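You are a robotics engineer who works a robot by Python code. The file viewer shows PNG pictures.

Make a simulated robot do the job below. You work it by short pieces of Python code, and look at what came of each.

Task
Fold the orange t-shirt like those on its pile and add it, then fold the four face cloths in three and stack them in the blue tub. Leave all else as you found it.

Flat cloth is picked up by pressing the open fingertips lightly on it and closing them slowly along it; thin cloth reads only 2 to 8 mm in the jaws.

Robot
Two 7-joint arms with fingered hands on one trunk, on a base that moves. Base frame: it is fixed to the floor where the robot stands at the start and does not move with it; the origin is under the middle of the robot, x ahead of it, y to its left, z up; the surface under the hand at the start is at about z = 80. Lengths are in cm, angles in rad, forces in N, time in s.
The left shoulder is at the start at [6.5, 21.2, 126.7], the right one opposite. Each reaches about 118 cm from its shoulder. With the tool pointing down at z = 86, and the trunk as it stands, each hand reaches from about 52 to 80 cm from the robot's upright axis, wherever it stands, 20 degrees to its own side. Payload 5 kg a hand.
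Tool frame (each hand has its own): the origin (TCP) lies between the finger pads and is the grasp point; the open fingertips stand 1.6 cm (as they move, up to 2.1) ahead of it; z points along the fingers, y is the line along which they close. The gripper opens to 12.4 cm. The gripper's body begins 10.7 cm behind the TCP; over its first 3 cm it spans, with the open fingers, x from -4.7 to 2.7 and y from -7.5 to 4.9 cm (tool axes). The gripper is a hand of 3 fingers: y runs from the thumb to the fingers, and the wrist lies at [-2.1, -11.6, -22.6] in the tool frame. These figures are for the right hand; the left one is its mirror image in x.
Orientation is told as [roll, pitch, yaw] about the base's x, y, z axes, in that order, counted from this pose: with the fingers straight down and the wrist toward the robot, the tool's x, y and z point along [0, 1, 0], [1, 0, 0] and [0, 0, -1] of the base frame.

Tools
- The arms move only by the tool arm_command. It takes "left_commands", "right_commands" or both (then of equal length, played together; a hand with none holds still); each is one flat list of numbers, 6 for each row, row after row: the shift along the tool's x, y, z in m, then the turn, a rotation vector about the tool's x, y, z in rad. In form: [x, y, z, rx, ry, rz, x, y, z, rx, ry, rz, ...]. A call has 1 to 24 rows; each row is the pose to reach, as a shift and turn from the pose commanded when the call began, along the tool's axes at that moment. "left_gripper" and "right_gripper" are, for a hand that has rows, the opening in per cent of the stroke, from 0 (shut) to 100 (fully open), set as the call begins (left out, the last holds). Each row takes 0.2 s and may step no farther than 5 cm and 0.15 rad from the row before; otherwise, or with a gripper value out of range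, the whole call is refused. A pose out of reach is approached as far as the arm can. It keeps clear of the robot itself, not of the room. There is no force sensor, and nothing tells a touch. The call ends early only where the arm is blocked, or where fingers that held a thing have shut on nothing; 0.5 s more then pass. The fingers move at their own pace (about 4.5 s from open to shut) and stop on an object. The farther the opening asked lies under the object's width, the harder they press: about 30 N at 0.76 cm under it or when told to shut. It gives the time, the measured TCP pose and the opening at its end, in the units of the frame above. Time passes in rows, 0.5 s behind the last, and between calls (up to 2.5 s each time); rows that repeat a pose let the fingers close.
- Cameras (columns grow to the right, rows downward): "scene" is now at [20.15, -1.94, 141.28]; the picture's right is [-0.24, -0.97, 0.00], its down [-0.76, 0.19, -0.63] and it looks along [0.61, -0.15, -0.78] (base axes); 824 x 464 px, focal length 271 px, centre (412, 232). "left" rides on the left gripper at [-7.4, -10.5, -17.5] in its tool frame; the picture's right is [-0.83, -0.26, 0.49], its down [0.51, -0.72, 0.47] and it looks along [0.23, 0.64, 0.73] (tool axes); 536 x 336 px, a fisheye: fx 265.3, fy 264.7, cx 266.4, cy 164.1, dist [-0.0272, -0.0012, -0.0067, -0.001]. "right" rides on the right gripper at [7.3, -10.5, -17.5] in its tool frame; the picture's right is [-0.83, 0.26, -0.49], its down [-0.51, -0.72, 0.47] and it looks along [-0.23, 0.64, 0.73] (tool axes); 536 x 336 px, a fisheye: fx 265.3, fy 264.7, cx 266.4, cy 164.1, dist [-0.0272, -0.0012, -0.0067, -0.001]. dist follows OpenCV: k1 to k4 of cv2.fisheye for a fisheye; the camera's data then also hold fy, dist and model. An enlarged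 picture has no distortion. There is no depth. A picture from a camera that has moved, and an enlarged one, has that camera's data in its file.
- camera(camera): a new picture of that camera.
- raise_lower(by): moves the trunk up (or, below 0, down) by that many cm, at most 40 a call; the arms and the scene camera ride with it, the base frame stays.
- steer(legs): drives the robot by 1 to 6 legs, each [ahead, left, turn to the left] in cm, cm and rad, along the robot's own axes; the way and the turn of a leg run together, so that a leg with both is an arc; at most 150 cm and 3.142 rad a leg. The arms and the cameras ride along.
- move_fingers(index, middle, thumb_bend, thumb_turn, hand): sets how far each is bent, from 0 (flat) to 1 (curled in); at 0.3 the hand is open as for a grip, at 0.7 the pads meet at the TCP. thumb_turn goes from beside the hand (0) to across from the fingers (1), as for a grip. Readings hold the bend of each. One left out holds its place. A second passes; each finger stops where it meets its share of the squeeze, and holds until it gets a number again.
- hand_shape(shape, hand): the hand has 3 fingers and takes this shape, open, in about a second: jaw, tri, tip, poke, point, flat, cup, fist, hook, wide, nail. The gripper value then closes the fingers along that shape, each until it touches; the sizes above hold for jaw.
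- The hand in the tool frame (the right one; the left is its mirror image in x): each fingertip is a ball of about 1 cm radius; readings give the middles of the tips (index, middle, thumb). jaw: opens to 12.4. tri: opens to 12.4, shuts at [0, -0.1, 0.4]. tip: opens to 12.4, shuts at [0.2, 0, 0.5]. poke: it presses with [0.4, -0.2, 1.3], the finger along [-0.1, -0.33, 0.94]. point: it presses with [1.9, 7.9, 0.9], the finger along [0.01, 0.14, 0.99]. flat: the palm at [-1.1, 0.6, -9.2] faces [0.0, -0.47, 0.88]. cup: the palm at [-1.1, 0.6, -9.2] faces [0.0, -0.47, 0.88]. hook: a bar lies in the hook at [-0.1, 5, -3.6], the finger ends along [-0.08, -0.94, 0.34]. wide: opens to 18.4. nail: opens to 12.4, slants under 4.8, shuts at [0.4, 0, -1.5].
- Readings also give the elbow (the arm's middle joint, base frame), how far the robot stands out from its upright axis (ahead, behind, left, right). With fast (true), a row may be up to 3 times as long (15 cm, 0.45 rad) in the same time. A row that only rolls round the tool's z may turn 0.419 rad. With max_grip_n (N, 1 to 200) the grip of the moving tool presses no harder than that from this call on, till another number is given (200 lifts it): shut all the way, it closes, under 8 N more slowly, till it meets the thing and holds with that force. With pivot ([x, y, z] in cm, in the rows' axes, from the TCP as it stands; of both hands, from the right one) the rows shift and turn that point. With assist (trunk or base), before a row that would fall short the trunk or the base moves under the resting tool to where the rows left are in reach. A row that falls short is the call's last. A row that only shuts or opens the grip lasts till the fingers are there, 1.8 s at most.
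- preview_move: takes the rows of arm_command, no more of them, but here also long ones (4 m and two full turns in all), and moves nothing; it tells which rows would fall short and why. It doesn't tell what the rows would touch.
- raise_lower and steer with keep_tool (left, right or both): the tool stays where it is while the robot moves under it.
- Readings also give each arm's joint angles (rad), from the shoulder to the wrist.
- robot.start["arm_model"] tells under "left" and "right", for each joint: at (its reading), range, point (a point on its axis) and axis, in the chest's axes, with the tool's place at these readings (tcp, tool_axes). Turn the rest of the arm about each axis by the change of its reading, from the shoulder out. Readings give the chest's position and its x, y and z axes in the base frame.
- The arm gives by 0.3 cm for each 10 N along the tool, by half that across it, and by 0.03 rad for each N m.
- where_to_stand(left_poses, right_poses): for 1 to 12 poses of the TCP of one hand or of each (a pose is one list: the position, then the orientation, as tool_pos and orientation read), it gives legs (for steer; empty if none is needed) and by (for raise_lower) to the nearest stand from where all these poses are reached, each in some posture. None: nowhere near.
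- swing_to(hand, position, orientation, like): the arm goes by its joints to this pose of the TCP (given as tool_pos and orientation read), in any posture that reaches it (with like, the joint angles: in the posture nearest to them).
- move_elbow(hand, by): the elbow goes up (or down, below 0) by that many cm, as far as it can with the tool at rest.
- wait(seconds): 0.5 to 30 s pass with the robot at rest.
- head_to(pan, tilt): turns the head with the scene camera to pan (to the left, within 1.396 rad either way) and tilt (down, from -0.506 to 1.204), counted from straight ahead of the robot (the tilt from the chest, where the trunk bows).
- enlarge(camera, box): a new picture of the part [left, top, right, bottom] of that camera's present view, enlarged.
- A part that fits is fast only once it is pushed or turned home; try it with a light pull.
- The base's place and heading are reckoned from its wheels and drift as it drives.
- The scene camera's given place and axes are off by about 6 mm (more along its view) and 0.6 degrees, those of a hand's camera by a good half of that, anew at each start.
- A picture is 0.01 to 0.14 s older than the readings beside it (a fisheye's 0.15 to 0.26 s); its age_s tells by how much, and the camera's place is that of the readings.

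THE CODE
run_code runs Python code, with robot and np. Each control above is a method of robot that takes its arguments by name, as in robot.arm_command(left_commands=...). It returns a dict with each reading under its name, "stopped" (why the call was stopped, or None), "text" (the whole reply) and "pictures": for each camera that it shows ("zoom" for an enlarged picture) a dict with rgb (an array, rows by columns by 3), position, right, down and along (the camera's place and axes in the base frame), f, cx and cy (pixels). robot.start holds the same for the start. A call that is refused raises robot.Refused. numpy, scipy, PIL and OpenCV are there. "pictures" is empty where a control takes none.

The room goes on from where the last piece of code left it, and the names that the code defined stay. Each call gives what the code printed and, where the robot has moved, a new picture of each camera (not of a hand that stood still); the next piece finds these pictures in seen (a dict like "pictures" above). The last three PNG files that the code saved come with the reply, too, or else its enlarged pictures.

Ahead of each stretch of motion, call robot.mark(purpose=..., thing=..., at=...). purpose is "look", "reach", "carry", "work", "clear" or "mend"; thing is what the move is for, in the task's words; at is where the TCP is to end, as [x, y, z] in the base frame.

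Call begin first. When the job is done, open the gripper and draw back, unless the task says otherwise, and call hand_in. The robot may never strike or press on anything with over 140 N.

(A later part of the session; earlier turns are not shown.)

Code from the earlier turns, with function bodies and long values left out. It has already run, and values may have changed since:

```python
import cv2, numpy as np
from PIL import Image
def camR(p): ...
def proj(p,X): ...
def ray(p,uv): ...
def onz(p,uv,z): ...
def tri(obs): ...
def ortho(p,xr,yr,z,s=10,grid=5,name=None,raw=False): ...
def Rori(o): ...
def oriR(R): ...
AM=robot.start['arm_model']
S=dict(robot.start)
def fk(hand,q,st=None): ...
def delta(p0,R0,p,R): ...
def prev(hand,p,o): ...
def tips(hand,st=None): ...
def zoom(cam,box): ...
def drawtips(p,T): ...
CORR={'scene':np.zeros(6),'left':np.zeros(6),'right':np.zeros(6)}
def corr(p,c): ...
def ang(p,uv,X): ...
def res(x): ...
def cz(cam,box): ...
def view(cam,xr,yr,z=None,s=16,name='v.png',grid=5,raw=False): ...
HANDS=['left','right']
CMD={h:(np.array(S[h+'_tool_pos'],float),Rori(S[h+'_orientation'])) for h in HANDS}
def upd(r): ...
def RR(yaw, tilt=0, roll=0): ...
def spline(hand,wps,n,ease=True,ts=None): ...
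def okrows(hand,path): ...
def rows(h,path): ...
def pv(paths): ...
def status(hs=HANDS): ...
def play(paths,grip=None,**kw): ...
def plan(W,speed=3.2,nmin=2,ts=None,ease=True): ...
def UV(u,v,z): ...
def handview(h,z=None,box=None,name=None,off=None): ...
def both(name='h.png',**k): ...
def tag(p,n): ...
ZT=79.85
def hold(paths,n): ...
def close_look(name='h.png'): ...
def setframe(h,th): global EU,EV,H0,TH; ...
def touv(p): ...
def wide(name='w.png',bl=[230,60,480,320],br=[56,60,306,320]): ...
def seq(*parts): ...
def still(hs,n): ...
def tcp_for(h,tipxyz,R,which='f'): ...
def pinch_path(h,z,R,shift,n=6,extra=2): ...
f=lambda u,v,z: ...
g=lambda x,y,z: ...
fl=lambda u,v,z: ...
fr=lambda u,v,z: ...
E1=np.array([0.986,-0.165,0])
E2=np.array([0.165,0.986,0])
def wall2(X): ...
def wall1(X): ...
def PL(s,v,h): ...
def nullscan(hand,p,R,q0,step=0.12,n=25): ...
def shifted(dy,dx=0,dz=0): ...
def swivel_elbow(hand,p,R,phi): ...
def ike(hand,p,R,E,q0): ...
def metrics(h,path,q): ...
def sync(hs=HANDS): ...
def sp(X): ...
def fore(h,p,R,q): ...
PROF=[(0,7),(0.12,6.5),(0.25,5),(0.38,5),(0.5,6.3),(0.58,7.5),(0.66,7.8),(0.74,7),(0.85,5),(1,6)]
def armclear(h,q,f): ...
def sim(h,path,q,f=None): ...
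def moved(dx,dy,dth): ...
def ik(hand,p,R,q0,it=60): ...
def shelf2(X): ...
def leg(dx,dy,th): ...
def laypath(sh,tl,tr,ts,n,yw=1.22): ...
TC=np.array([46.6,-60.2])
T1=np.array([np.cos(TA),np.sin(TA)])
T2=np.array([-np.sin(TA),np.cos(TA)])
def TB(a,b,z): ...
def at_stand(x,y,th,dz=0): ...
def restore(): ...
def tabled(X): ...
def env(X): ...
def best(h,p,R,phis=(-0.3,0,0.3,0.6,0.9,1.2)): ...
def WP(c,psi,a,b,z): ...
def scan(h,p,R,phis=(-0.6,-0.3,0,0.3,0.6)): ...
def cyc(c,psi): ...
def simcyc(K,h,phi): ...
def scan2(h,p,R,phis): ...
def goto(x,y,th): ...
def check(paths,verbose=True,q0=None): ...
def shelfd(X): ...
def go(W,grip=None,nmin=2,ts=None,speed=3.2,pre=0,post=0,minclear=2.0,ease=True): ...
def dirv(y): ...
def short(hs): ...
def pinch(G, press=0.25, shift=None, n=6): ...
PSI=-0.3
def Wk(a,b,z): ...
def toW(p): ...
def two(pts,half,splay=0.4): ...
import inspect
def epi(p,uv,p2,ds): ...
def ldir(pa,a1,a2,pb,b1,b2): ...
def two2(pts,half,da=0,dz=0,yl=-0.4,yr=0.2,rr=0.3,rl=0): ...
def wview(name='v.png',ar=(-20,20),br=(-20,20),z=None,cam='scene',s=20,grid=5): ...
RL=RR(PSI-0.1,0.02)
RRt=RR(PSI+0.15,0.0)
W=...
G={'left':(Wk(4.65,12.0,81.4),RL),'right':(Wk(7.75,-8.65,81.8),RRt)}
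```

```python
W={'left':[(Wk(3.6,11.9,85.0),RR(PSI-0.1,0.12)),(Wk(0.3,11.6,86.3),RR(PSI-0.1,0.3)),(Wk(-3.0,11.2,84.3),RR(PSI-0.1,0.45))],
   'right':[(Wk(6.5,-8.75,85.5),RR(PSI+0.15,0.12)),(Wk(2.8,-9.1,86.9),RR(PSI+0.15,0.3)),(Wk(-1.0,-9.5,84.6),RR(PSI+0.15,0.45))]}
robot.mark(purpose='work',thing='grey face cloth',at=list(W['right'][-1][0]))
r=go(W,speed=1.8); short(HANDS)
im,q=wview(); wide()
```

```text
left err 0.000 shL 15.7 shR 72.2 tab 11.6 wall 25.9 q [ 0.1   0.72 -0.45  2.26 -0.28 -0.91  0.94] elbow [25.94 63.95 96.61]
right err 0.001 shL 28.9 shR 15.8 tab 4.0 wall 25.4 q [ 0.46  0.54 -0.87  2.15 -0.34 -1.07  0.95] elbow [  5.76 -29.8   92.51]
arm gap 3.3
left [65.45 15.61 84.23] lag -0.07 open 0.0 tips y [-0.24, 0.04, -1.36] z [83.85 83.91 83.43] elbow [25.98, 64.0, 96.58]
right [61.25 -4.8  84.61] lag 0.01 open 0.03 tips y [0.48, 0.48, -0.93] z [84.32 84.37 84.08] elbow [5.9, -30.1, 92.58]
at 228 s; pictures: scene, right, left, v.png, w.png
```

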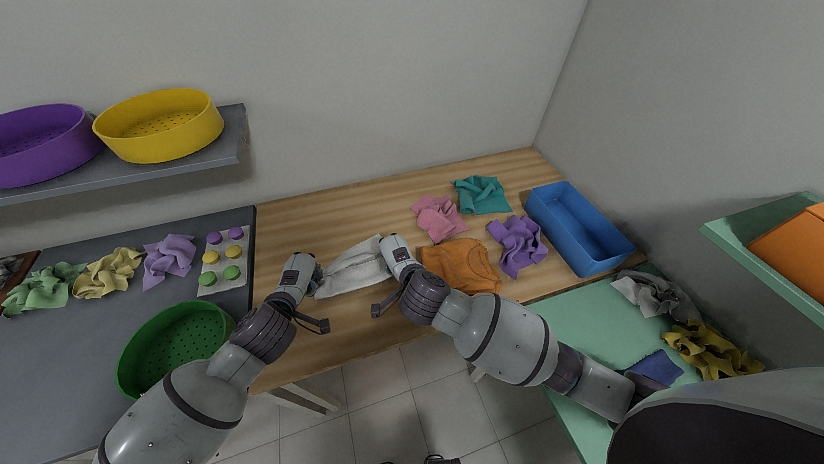

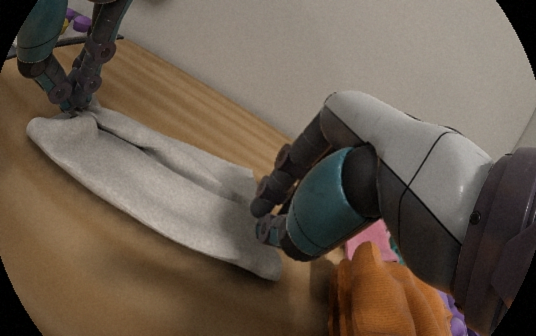

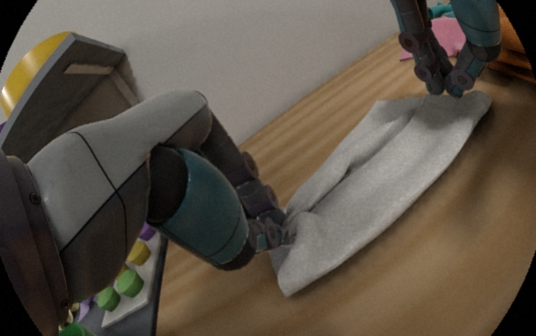

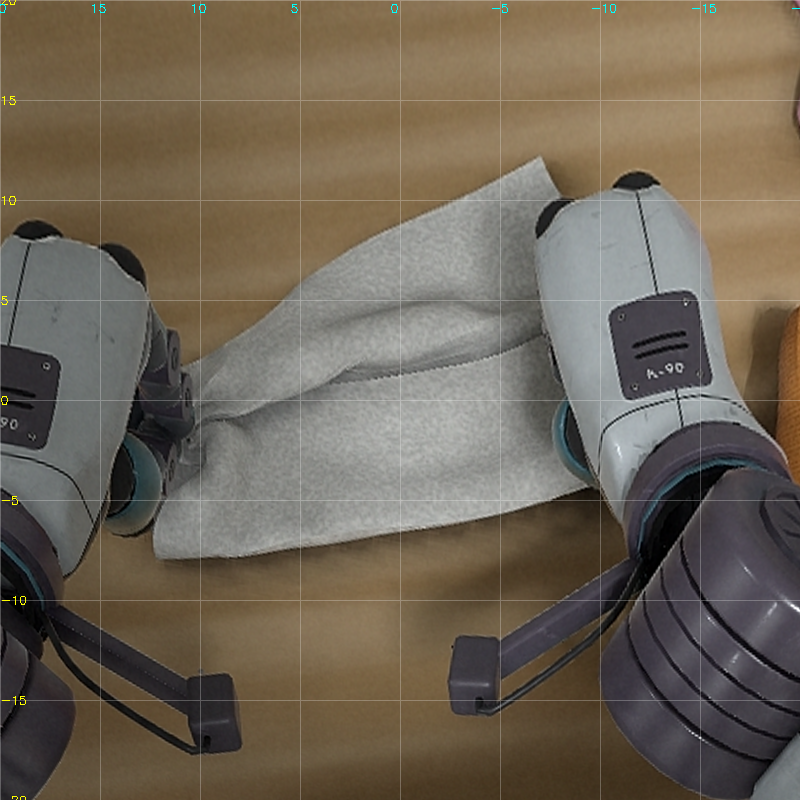

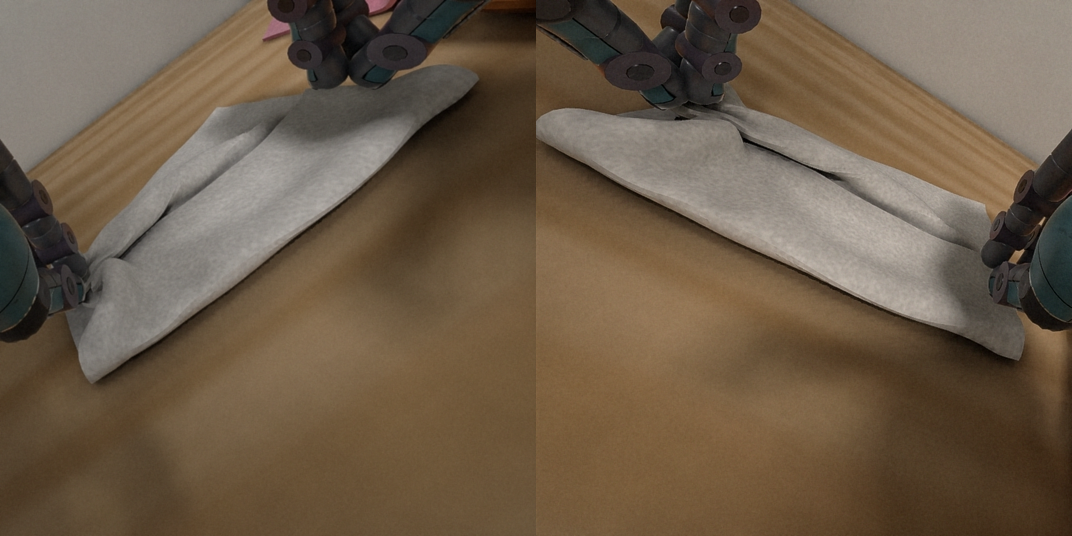

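```python
ql=cz('left',[230,60,480,320]); qr=cz('right',[56,60,306,320])
uv=proj(q,Wk(12.15,-7.05,ZT+0.5))
X,e=tri([(q,uv),(ql,(218,107))]); print(X,toW(X),e)
X2,e=tri([(q,uv),(qr,(983-536,204))]); print(X2,toW(X2),e)
for sp in (0.8,1.0,1.2):
    R=RR(PSI+sp,0); check(plan({'right':[(Wk(3,-8,87),RR(PSI+0.5,0.25)),(Wk(8.5,-5.8,85.5),R),(Wk(8.5,-5.8,81.8),R)],'left':[CMD['left']]*3},ts=[1,2,3]))
```

```text
[74.28 -6.17 80.81] [11.87 -6.98] [0.1, 0.1]
[74.35 -6.18 80.65] [11.94 -6.96] [0.1, 0.1]
right err 0.000 shL 25.4 shR 6.1 tab 5.0 wall 24.0 q [ 1.05  0.54 -1.13  1.73  0.79 -0.99  0.2 ] elbow [ 25.69 -36.48 104.06]
left err 0.000 shL 22.4 shR 72.4 tab 11.6 wall 36.2 q [ 0.1   0.72 -0.45  2.27 -0.28 -0.91  0.94] elbow [26.08 64.02 96.67]
arm gap 5.1
right err 0.001 shL 25.2 shR 4.2 tab 4.7 wall 24.1 q [ 1.12  0.56 -1.2   1.68  1.   -0.93 -0.06] elbow [ 27.01 -37.56 106.28]
left err 0.000 shL 22.4 shR 72.4 tab 11.6 wall 36.2 q [ 0.1   0.72 -0.45  2.27 -0.28 -0.91  0.94] elbow [26.08 64.02 96.67]
arm gap 4.9
right err 0.001 shL 25.2 shR 2.9 tab 4.6 wall 24.3 q [ 1.18  0.55 -1.25  1.62  1.21 -0.91 -0.34] elbow [ 28.53 -37.98 108.13]
left err 0.000 shL 22.4 shR 72.4 tab 11.6 wall 36.2 q [ 0.1   0.72 -0.45  2.27 -0.28 -0.91  0.94] elbow [26.08 64.02 96.67]
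arm gap 4.8
at 228 s; pictures: 449_zoom.png, 450_zoom.png
```

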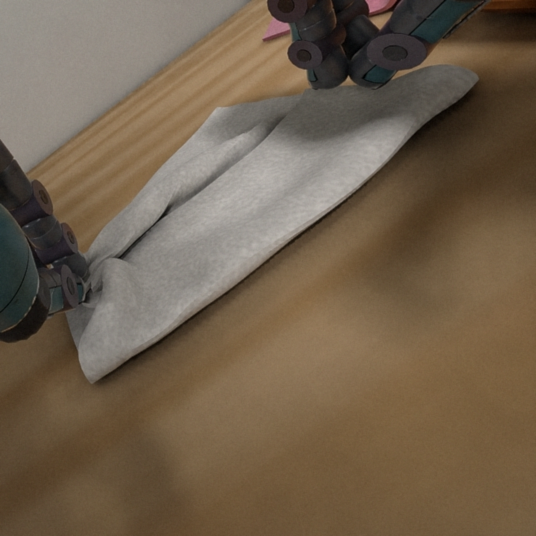

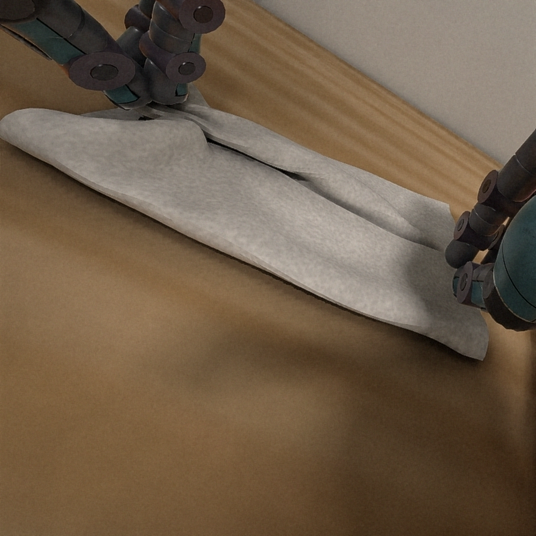

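```python
Rc=RR(PSI+0.8,0.0)
W={'right':[(Wk(3,-8,87),RR(PSI+0.45,0.25)),(Wk(8.2,-6.0,85.3),Rc)]}
robot.mark(purpose='mend',thing='grey face cloth',at=list(W['right'][-1][0]))
r=go(W,grip={'right':37},post=1); short(HANDS)
im,q=wview(); a,qa=handview('right',z=ZT+0.5)
pr=corr(robot.camera(camera='right')['pictures']['right'],CORR['right']); c=proj(pr,np.array(S['left_tool_pos']))
b=cz('right',[max(0,c[0]-45),c[1]-40,c[0]+45,c[1]+50]); Image.fromarray(np.hstack([b['rgb'],a])).save('h.png')
```

```text
right err 0.000 shL 25.6 shR 6.3 tab 5.0 wall 24.3 q [ 1.06  0.55 -1.1   1.78  0.81 -1.06  0.2 ] elbow [ 25.79 -37.01 104.7 ]
left [65.43 15.62 84.2 ] lag -0.10 open 0.0 tips y [-0.24, 0.04, -1.36] z [83.82 83.88 83.4 ] elbow [26.1, 64.02, 96.59]
right [71.08 -4.13 85.32] lag 0.02 open 4.73 tips y [3.19, 3.35, -3.47] z [84.88 84.83 85.1 ] elbow [25.71, -36.89, 104.39]
at 231 s; pictures: scene, right, v.png, h.png
```

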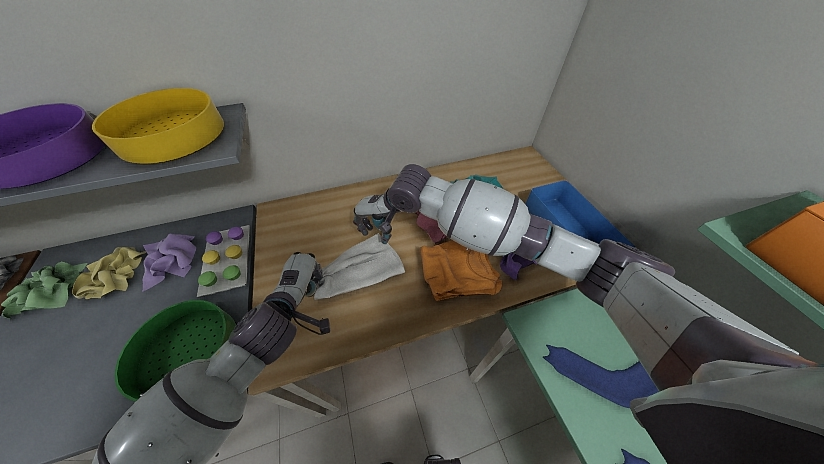

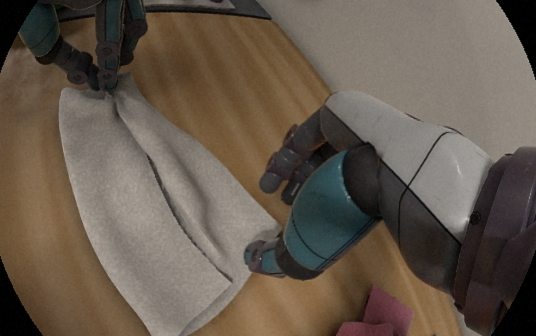

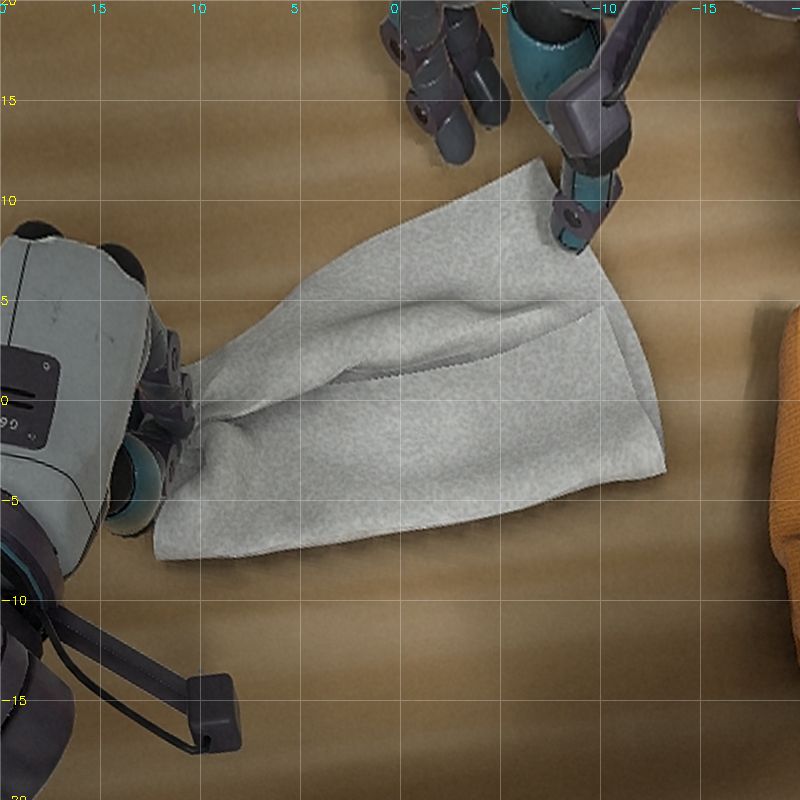

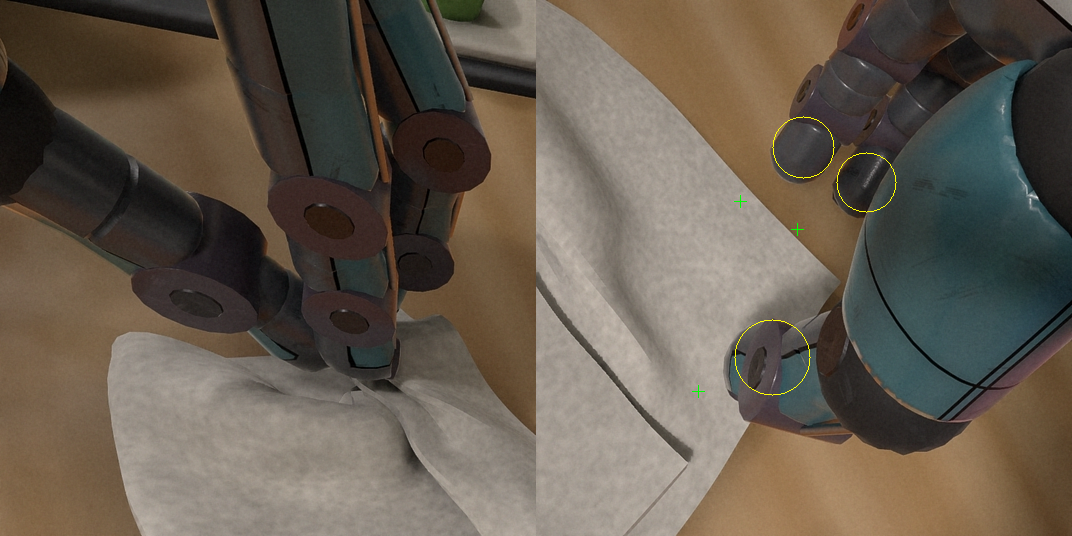

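```python
ql=cz('left',[240,200,320,280]); Image.fromarray(np.hstack([b['rgb'],ql['rgb']])).save('c.png')
for uv in ((380,384),(440,318),(355,400)):
    o,d=ray(b,uv); print(uv,[ (z,toW(o+d*(z-o[2])/d[2]).round(1), proj(ql,o+d*(z-o[2])/d[2]).round()) for z in (80.5,81.5,82.5,83.3)])
print([toW(t) for t in tips('left')])
```

```text
(380, 384) [(80.5, array([-1.9, 11.7]), array([267., 274.])), (81.5, array([-2. , 10.8]), array([285., 204.])), (82.5, array([-2.1,  9.9]), array([304., 130.])), (83.3, array([-2.2,  9.1]), array([319.,  67.]))]
(440, 318) [(80.5, array([ 0.4, 14.9]), array([ 83., 280.])), (81.5, array([ 0.1, 13.8]), array([102., 216.])), (82.5, array([-0.1, 12.8]), array([122., 149.])), (83.3, array([-0.3, 11.9]), array([139.,  92.]))]
(355, 400) [(80.5, array([-2.6, 11. ]), array([317., 285.])), (81.5, array([-2.7, 10.1]), array([334., 213.])), (82.5, array([-2.8,  9.2]), array([353., 136.])), (83.3, array([-2.9,  8.5]), array([368.,  71.]))]
[array([-3.19, 10.42]), array([-2.67, 12.81]), array([-4.15, 11.28])]
at 231 s; pictures: c.png
```

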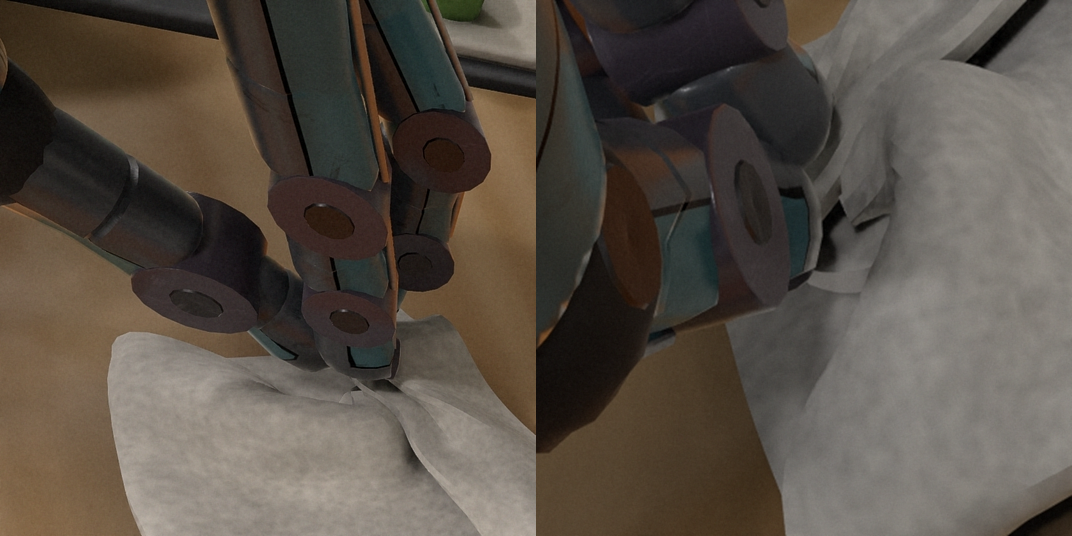

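```python
p=CMD['right'][0]-Rc[:,1]*0.55; p[2]=81.8
pinch({'right':(p,Rc)},press=0.33,n=7); close_look()
```

```text
right [70.64 -4.37 82.1 ] lag 0.30 open 4.73 tips y [3.19, 3.35, -3.47] z [81.67 81.62 81.87] elbow [24.6, -36.5, 103.2]
right [70.63 -4.37 82.18] lag 0.41 open 0.0 tips y [0.35, 0.44, -1.61] z [81.59 81.73 81.76] elbow [24.6, -36.51, 103.31]
at 236 s; pictures: scene, right, h.png
```

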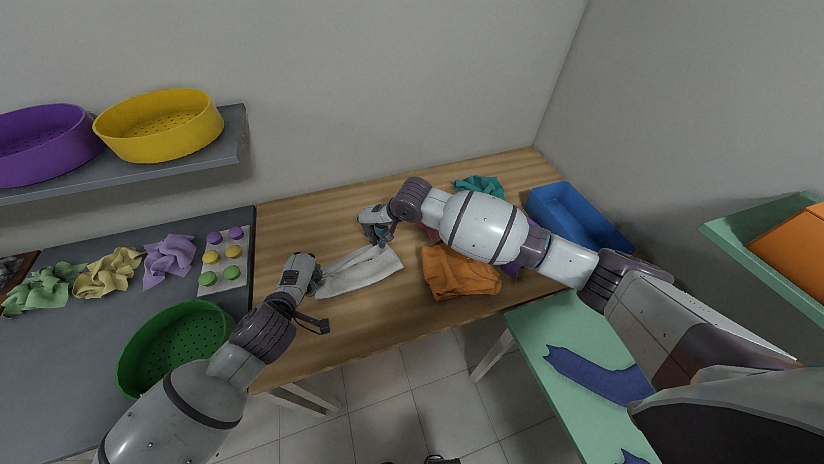

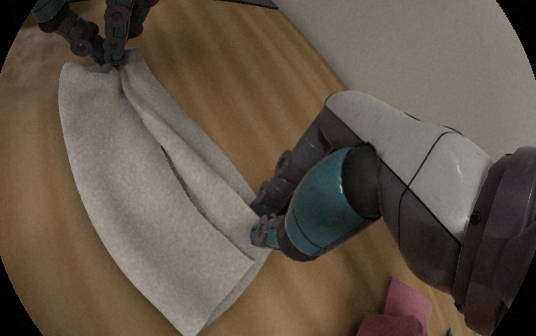

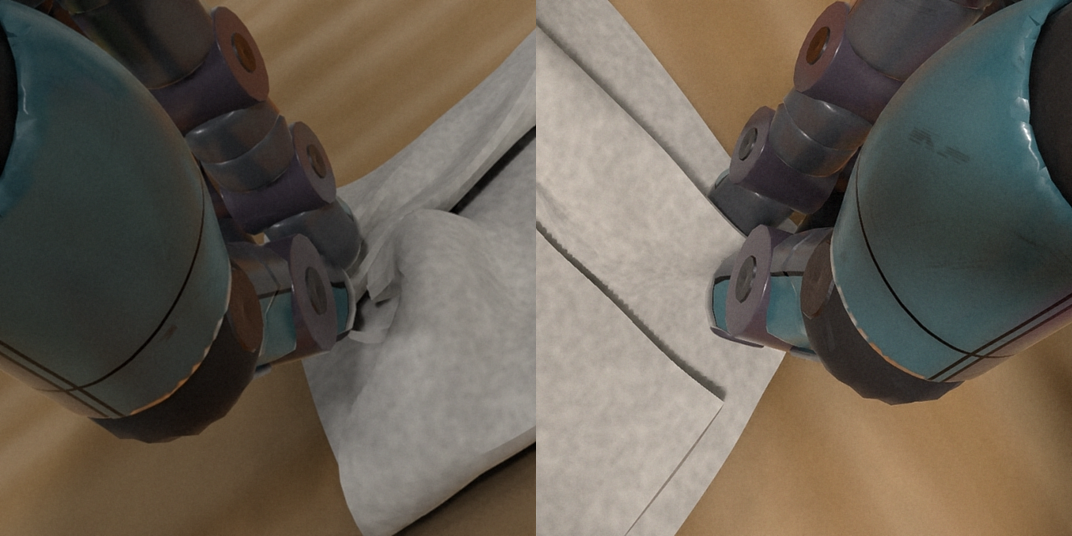

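```python
W={'left':[(Wk(-2.0,11.3,85.3),RR(PSI-0.12,0.35)),(Wk(-2.2,11.3,85.5),RR(PSI-0.15,0.3)),(Wk(-3.2,11.2,84.3),RR(PSI-0.15,0.25))],
   'right':[(Wk(6.2,-6.8,85.3),RR(PSI+0.68,0.08)),(Wk(2.8,-7.7,86.4),RR(PSI+0.5,0.18)),(Wk(-0.6,-8.5,84.6),RR(PSI+0.35,0.25))]}
robot.mark(purpose='work',thing='grey face cloth',at=list(W['right'][-1][0]))
r=go(W,speed=1.8,ts=[1,2,3]); short(HANDS)
im,q=wview(); wide()
```

```text
left err 0.001 shL 20.0 shR 72.4 tab 12.0 wall 34.7 q [ 0.24  0.79 -0.51  2.28  0.03 -1.08  0.83] elbow [31.9  64.56 98.71]
right err 0.001 shL 27.1 shR 7.1 tab 8.4 wall 25.1 q [ 0.67  0.62 -0.96  2.13  0.09 -1.11  0.79] elbow [ 11.87 -35.27  96.91]
arm gap 6.7
left [65.21 15.71 84.24] lag -0.06 open 0.0 tips y [-0.24, 0.04, -1.36] z [83.89 83.88 83.68] elbow [32.0, 64.7, 98.92]
right [61.91 -3.95 84.66] lag 0.06 open 0.0 tips y [0.35, 0.49, -1.34] z [84.18 84.27 83.98] elbow [11.79, -35.11, 96.79]
at 237 s; pictures: scene, right, left, v.png, w.png
```

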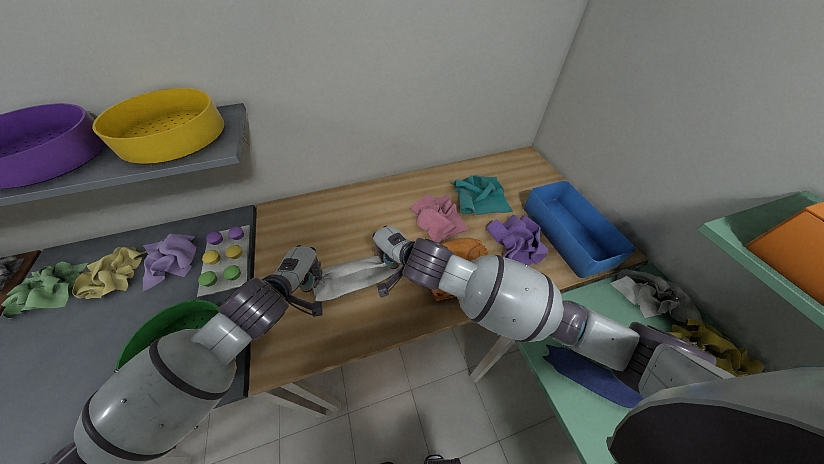

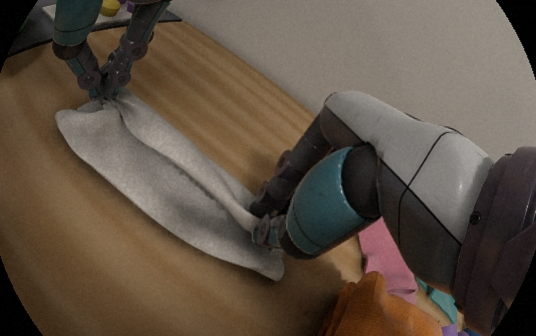

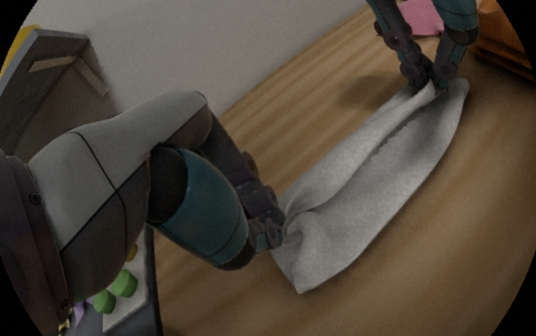

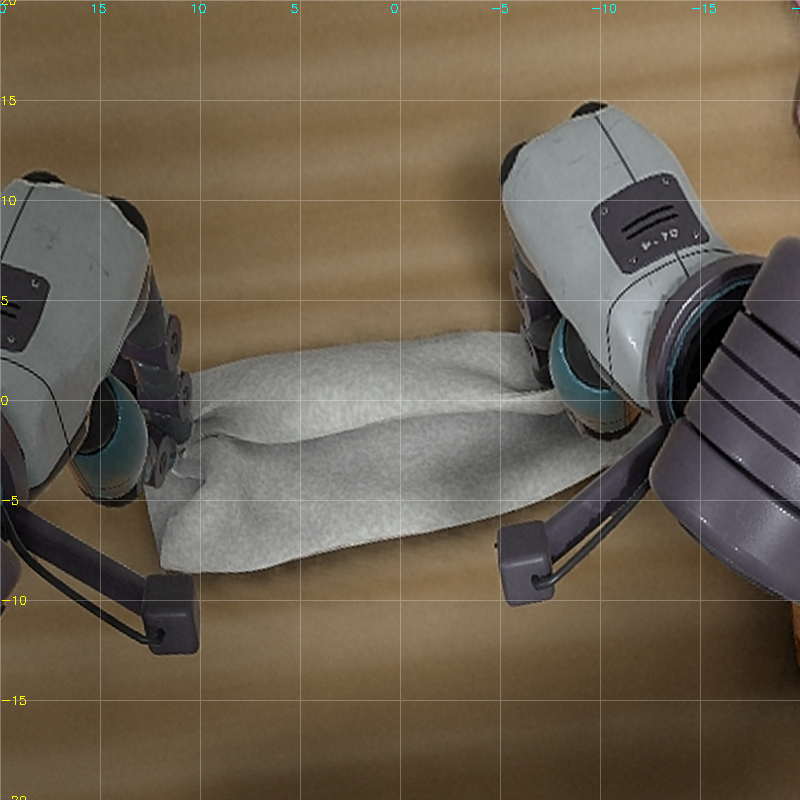

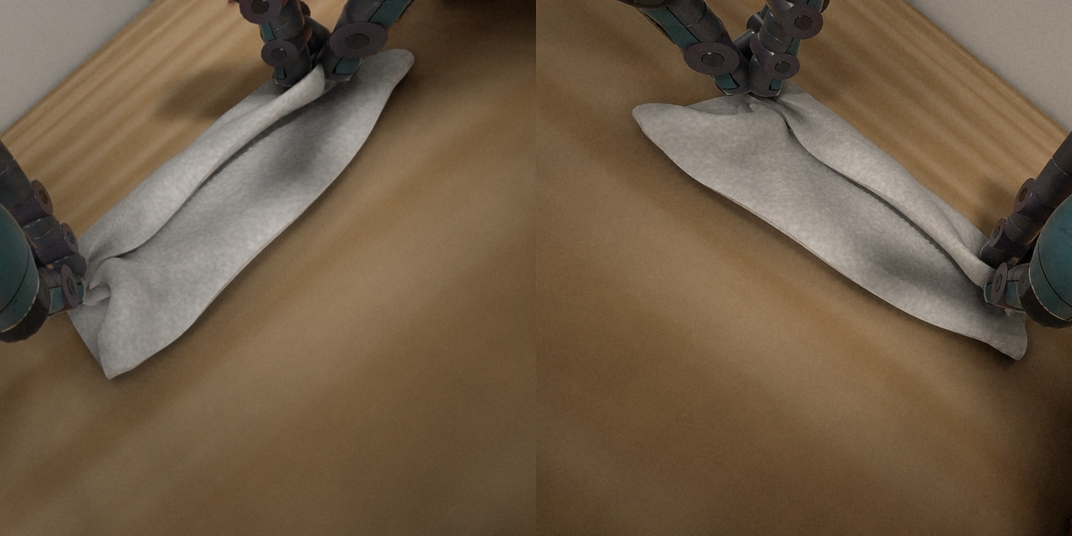

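```python
def path2(W,**k): return plan(W,**k)
W={'left':[(Wk(-2.9,11.2,83.6),RR(PSI-0.12,0.0)),(Wk(-6,10.6,83.35),RR(PSI-0.1,-0.15)),(Wk(-10.3,9.9,83.5),RR(PSI-0.1,-0.2)),(Wk(-11.3,9.9,86.5),RR(PSI-0.15,-0.15))],
   'right':[(Wk(-0.3,-8.5,83.8),RR(PSI+0.3,0.0)),(Wk(-3.5,-8.8,83.6),RR(PSI+0.25,-0.15)),(Wk(-8,-9.3,83.7),RR(PSI+0.25,-0.2)),(Wk(-9,-9.5,86.7),RR(PSI+0.25,-0.15))]}
r=go(W,speed=1.3,pre=2,grip={'left':20,'right':20},ts=[1,2,3.2,4]); short(HANDS)
im,q=wview(); wide()
```

```text
left err 0.001 shL 20.2 shR 69.2 tab 14.0 wall 33.0 q [ 0.4   0.8  -0.56  2.37  0.41 -1.54  0.8 ] elbow [36.82 62.8  99.46]
right err 0.001 shL 30.8 shR 10.9 tab 8.3 wall 30.7 q [ 0.75  0.57 -0.96  2.23  0.38 -1.61  0.83] elbow [ 15.94 -34.39  97.32]
arm gap 1.2
left [57.17 16.78 86.49] lag -0.01 open 2.32 tips y [2.17, 2.25, -2.26] z [85.7  85.66 86.46] elbow [36.68, 62.71, 99.31]
right [53.56 -2.42 86.66] lag -0.04 open 2.35 tips y [2.25, 2.21, -2.31] z [85.82 85.91 86.62] elbow [16.0, -34.19, 97.19]
at 242 s; pictures: scene, right, left, v.png, w.png
```

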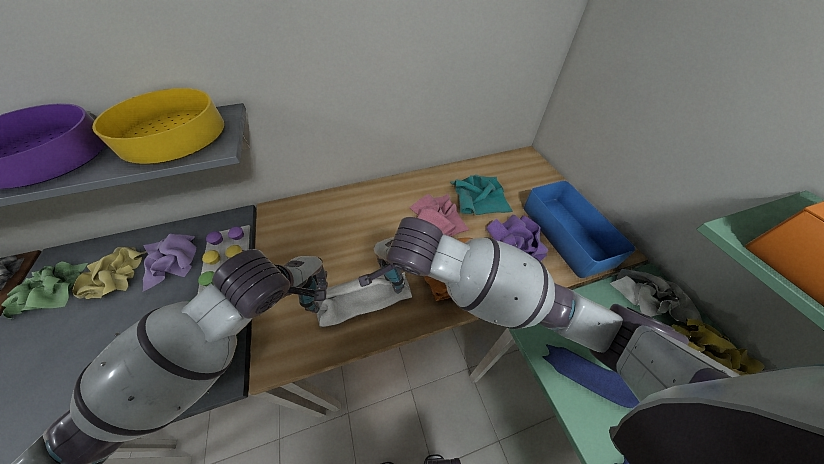

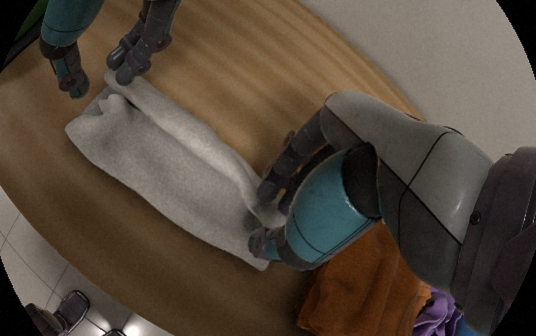

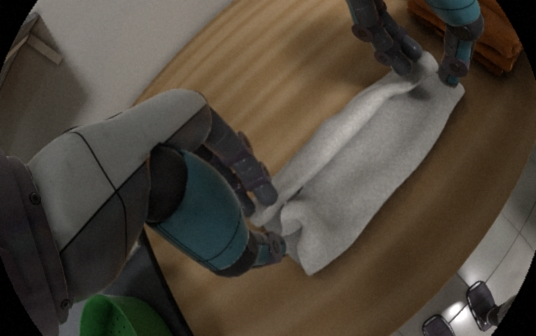

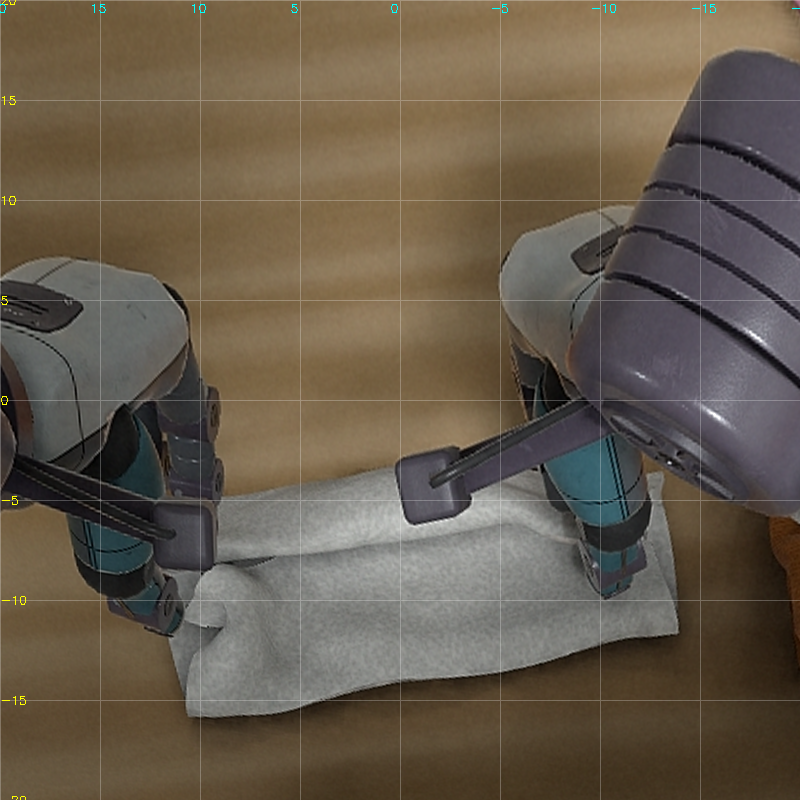

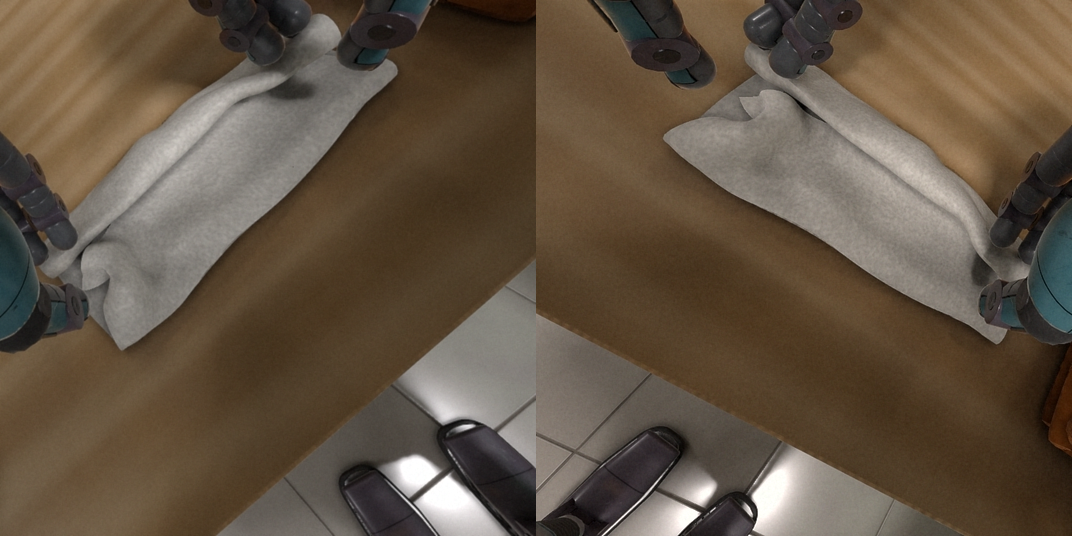

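```python
pr=corr(robot.camera(camera='right')['pictures']['right'],CORR['right']); pl=corr(robot.camera(camera='left')['pictures']['left'],CORR['left'])
def zat(cam,X,r):
    p=corr(robot.camera(camera=cam)['pictures'][cam],CORR[cam]); c=proj(p,np.array(X,float)); H,W_=p['rgb'].shape[:2]
    return cz(cam,[max(0,c[0]-r),max(0,c[1]-r),min(W_,c[0]+r),min(H,c[1]+r)])
XL=Wk(-9,10.5,81.5); XR=Wk(-6,-11,81.5)
a=zat('right',XL,45); b=zat('left',XL,60); Image.fromarray(np.hstack([a['rgb'],b['rgb']])).save('a.png')
c=zat('left',XR,45); d=zat('right',XR,60); Image.fromarray(np.hstack([c['rgb'],d['rgb']])).save('b.png')
qt=cz('scene',[510,165,660,290]); Image.fromarray(qt['rgb']).save('c.png')
print(E1,E2,T1,T2)
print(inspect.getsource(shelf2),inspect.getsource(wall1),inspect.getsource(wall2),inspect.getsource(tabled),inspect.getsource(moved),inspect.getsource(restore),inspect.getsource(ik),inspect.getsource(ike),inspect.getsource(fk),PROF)
```

```text
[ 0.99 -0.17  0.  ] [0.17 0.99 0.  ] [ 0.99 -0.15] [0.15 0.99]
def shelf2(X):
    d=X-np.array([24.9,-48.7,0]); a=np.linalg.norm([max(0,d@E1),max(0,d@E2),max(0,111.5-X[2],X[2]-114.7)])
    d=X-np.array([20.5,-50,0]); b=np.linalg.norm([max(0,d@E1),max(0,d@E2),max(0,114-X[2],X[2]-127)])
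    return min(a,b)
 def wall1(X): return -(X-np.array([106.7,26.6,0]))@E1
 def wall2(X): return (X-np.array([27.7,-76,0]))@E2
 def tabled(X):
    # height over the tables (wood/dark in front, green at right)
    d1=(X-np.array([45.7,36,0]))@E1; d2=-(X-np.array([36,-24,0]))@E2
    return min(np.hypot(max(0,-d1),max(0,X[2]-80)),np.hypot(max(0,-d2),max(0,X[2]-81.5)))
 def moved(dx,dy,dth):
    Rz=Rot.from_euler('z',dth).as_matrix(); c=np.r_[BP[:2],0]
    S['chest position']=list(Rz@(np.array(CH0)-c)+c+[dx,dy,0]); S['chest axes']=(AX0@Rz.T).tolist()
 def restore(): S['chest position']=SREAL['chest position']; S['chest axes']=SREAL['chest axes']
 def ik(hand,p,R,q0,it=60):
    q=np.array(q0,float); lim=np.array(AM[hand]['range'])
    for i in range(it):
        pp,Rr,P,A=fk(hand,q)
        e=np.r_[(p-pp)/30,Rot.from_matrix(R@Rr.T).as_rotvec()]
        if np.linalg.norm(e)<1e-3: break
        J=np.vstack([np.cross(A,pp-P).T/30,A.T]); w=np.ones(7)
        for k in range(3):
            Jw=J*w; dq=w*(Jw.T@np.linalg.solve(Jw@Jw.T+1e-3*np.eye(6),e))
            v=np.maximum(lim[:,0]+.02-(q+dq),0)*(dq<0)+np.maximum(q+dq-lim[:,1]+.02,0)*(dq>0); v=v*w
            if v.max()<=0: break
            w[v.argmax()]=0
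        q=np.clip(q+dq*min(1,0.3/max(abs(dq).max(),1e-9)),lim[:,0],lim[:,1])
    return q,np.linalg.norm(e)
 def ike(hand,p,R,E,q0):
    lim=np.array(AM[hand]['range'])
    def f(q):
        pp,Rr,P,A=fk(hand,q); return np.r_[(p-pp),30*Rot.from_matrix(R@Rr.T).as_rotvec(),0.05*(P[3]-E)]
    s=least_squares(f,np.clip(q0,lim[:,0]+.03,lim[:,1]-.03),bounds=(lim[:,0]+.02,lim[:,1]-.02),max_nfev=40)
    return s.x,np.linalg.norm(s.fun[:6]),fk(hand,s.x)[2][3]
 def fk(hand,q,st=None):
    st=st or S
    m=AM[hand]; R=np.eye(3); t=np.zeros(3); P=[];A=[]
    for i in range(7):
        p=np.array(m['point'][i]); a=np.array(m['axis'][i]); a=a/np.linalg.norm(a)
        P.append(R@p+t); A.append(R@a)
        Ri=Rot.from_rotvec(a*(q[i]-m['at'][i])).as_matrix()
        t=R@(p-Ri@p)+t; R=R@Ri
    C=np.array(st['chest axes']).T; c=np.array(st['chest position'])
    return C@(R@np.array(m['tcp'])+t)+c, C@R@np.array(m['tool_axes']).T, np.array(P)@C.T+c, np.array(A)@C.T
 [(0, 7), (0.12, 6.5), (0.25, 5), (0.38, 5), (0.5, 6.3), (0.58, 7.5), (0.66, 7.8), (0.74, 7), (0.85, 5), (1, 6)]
at 242 s; pictures: a.png, b.png, c.png
```

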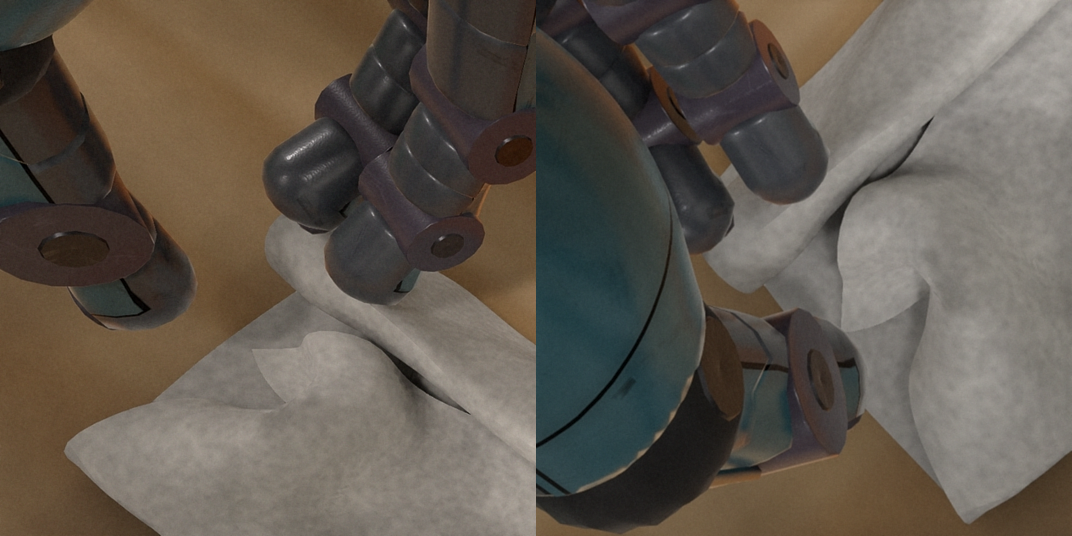

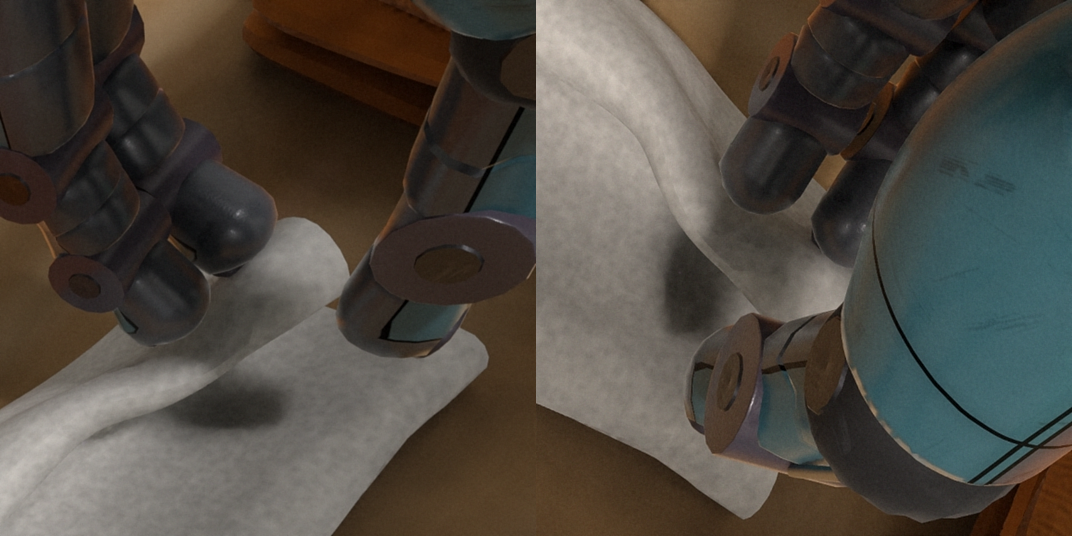

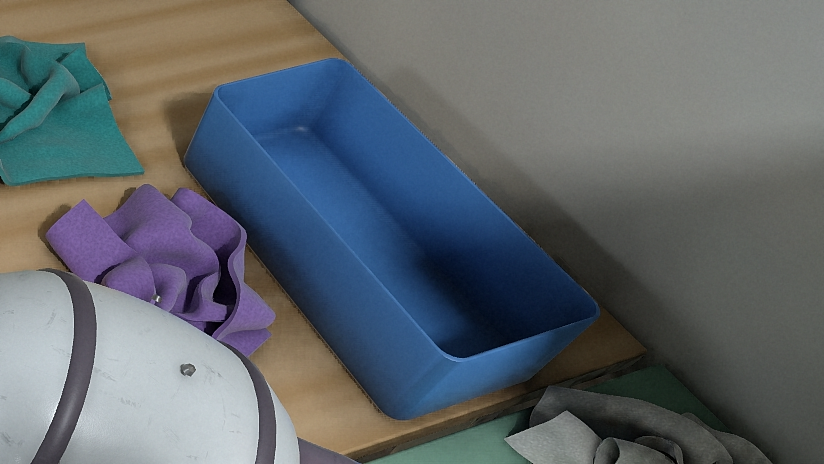

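```python
def toT(p): d=np.array(p)[:2]-TC; return np.array([d@T1,d@T2])
for z in (88,89.5,91):
    print(z,[toT(onz(qt,uv,z)).round(1) for uv in ((213,86),(344,55),(604,313),(455,365))])
print('bottom',[toT(onz(qt,uv,ZT)).round(1) for uv in ((182,164),(392,424),(300,312),(520,385))],'floor',[toT(onz(qt,uv,ZT+0.3)).round(1) for uv in ((312,127),(255,139),(420,252))])
print(S['robot x, y, heading'],S['stands out'],S['trunk travel left (down, up)'],AM['right']['range'])
```

```text
88 [array([16.2,  5.3]), array([16.1, -8.8]), array([-14.3,  -8.5]), array([-14.5,   5.5])]
89.5 [array([15. ,  6.7]), array([14.9, -7. ]), array([-14.8,  -6.7]), array([-15.1,   6.9])]
91 [array([13.7,  8.2]), array([13.6, -5.2]), array([-15.3,  -4.9]), array([-15.6,   8.3])]
bottom [array([14.6,  6.4]), array([-14.7,   6.2]), array([-3.4,  6.4]), array([-14.9,  -6. ])] floor [array([14.8, -8.2]), array([15.1, -1.9]), array([-1.4, -7.5])]
[7.79, 15.73, -0.351] [57.0, 26.0, 63.0, 53.0] [-52.1, 4.3] [[-1.15192, 2.96706], [-0.19, 2.56563], [-2.56563, 2.56563], [0.03491, 2.51327], [-2.86234, 2.86234], [-1.77, 1.77], [-3.00197, 3.00197]]
at 242 s; pictures: none, as the robot has not moved
```

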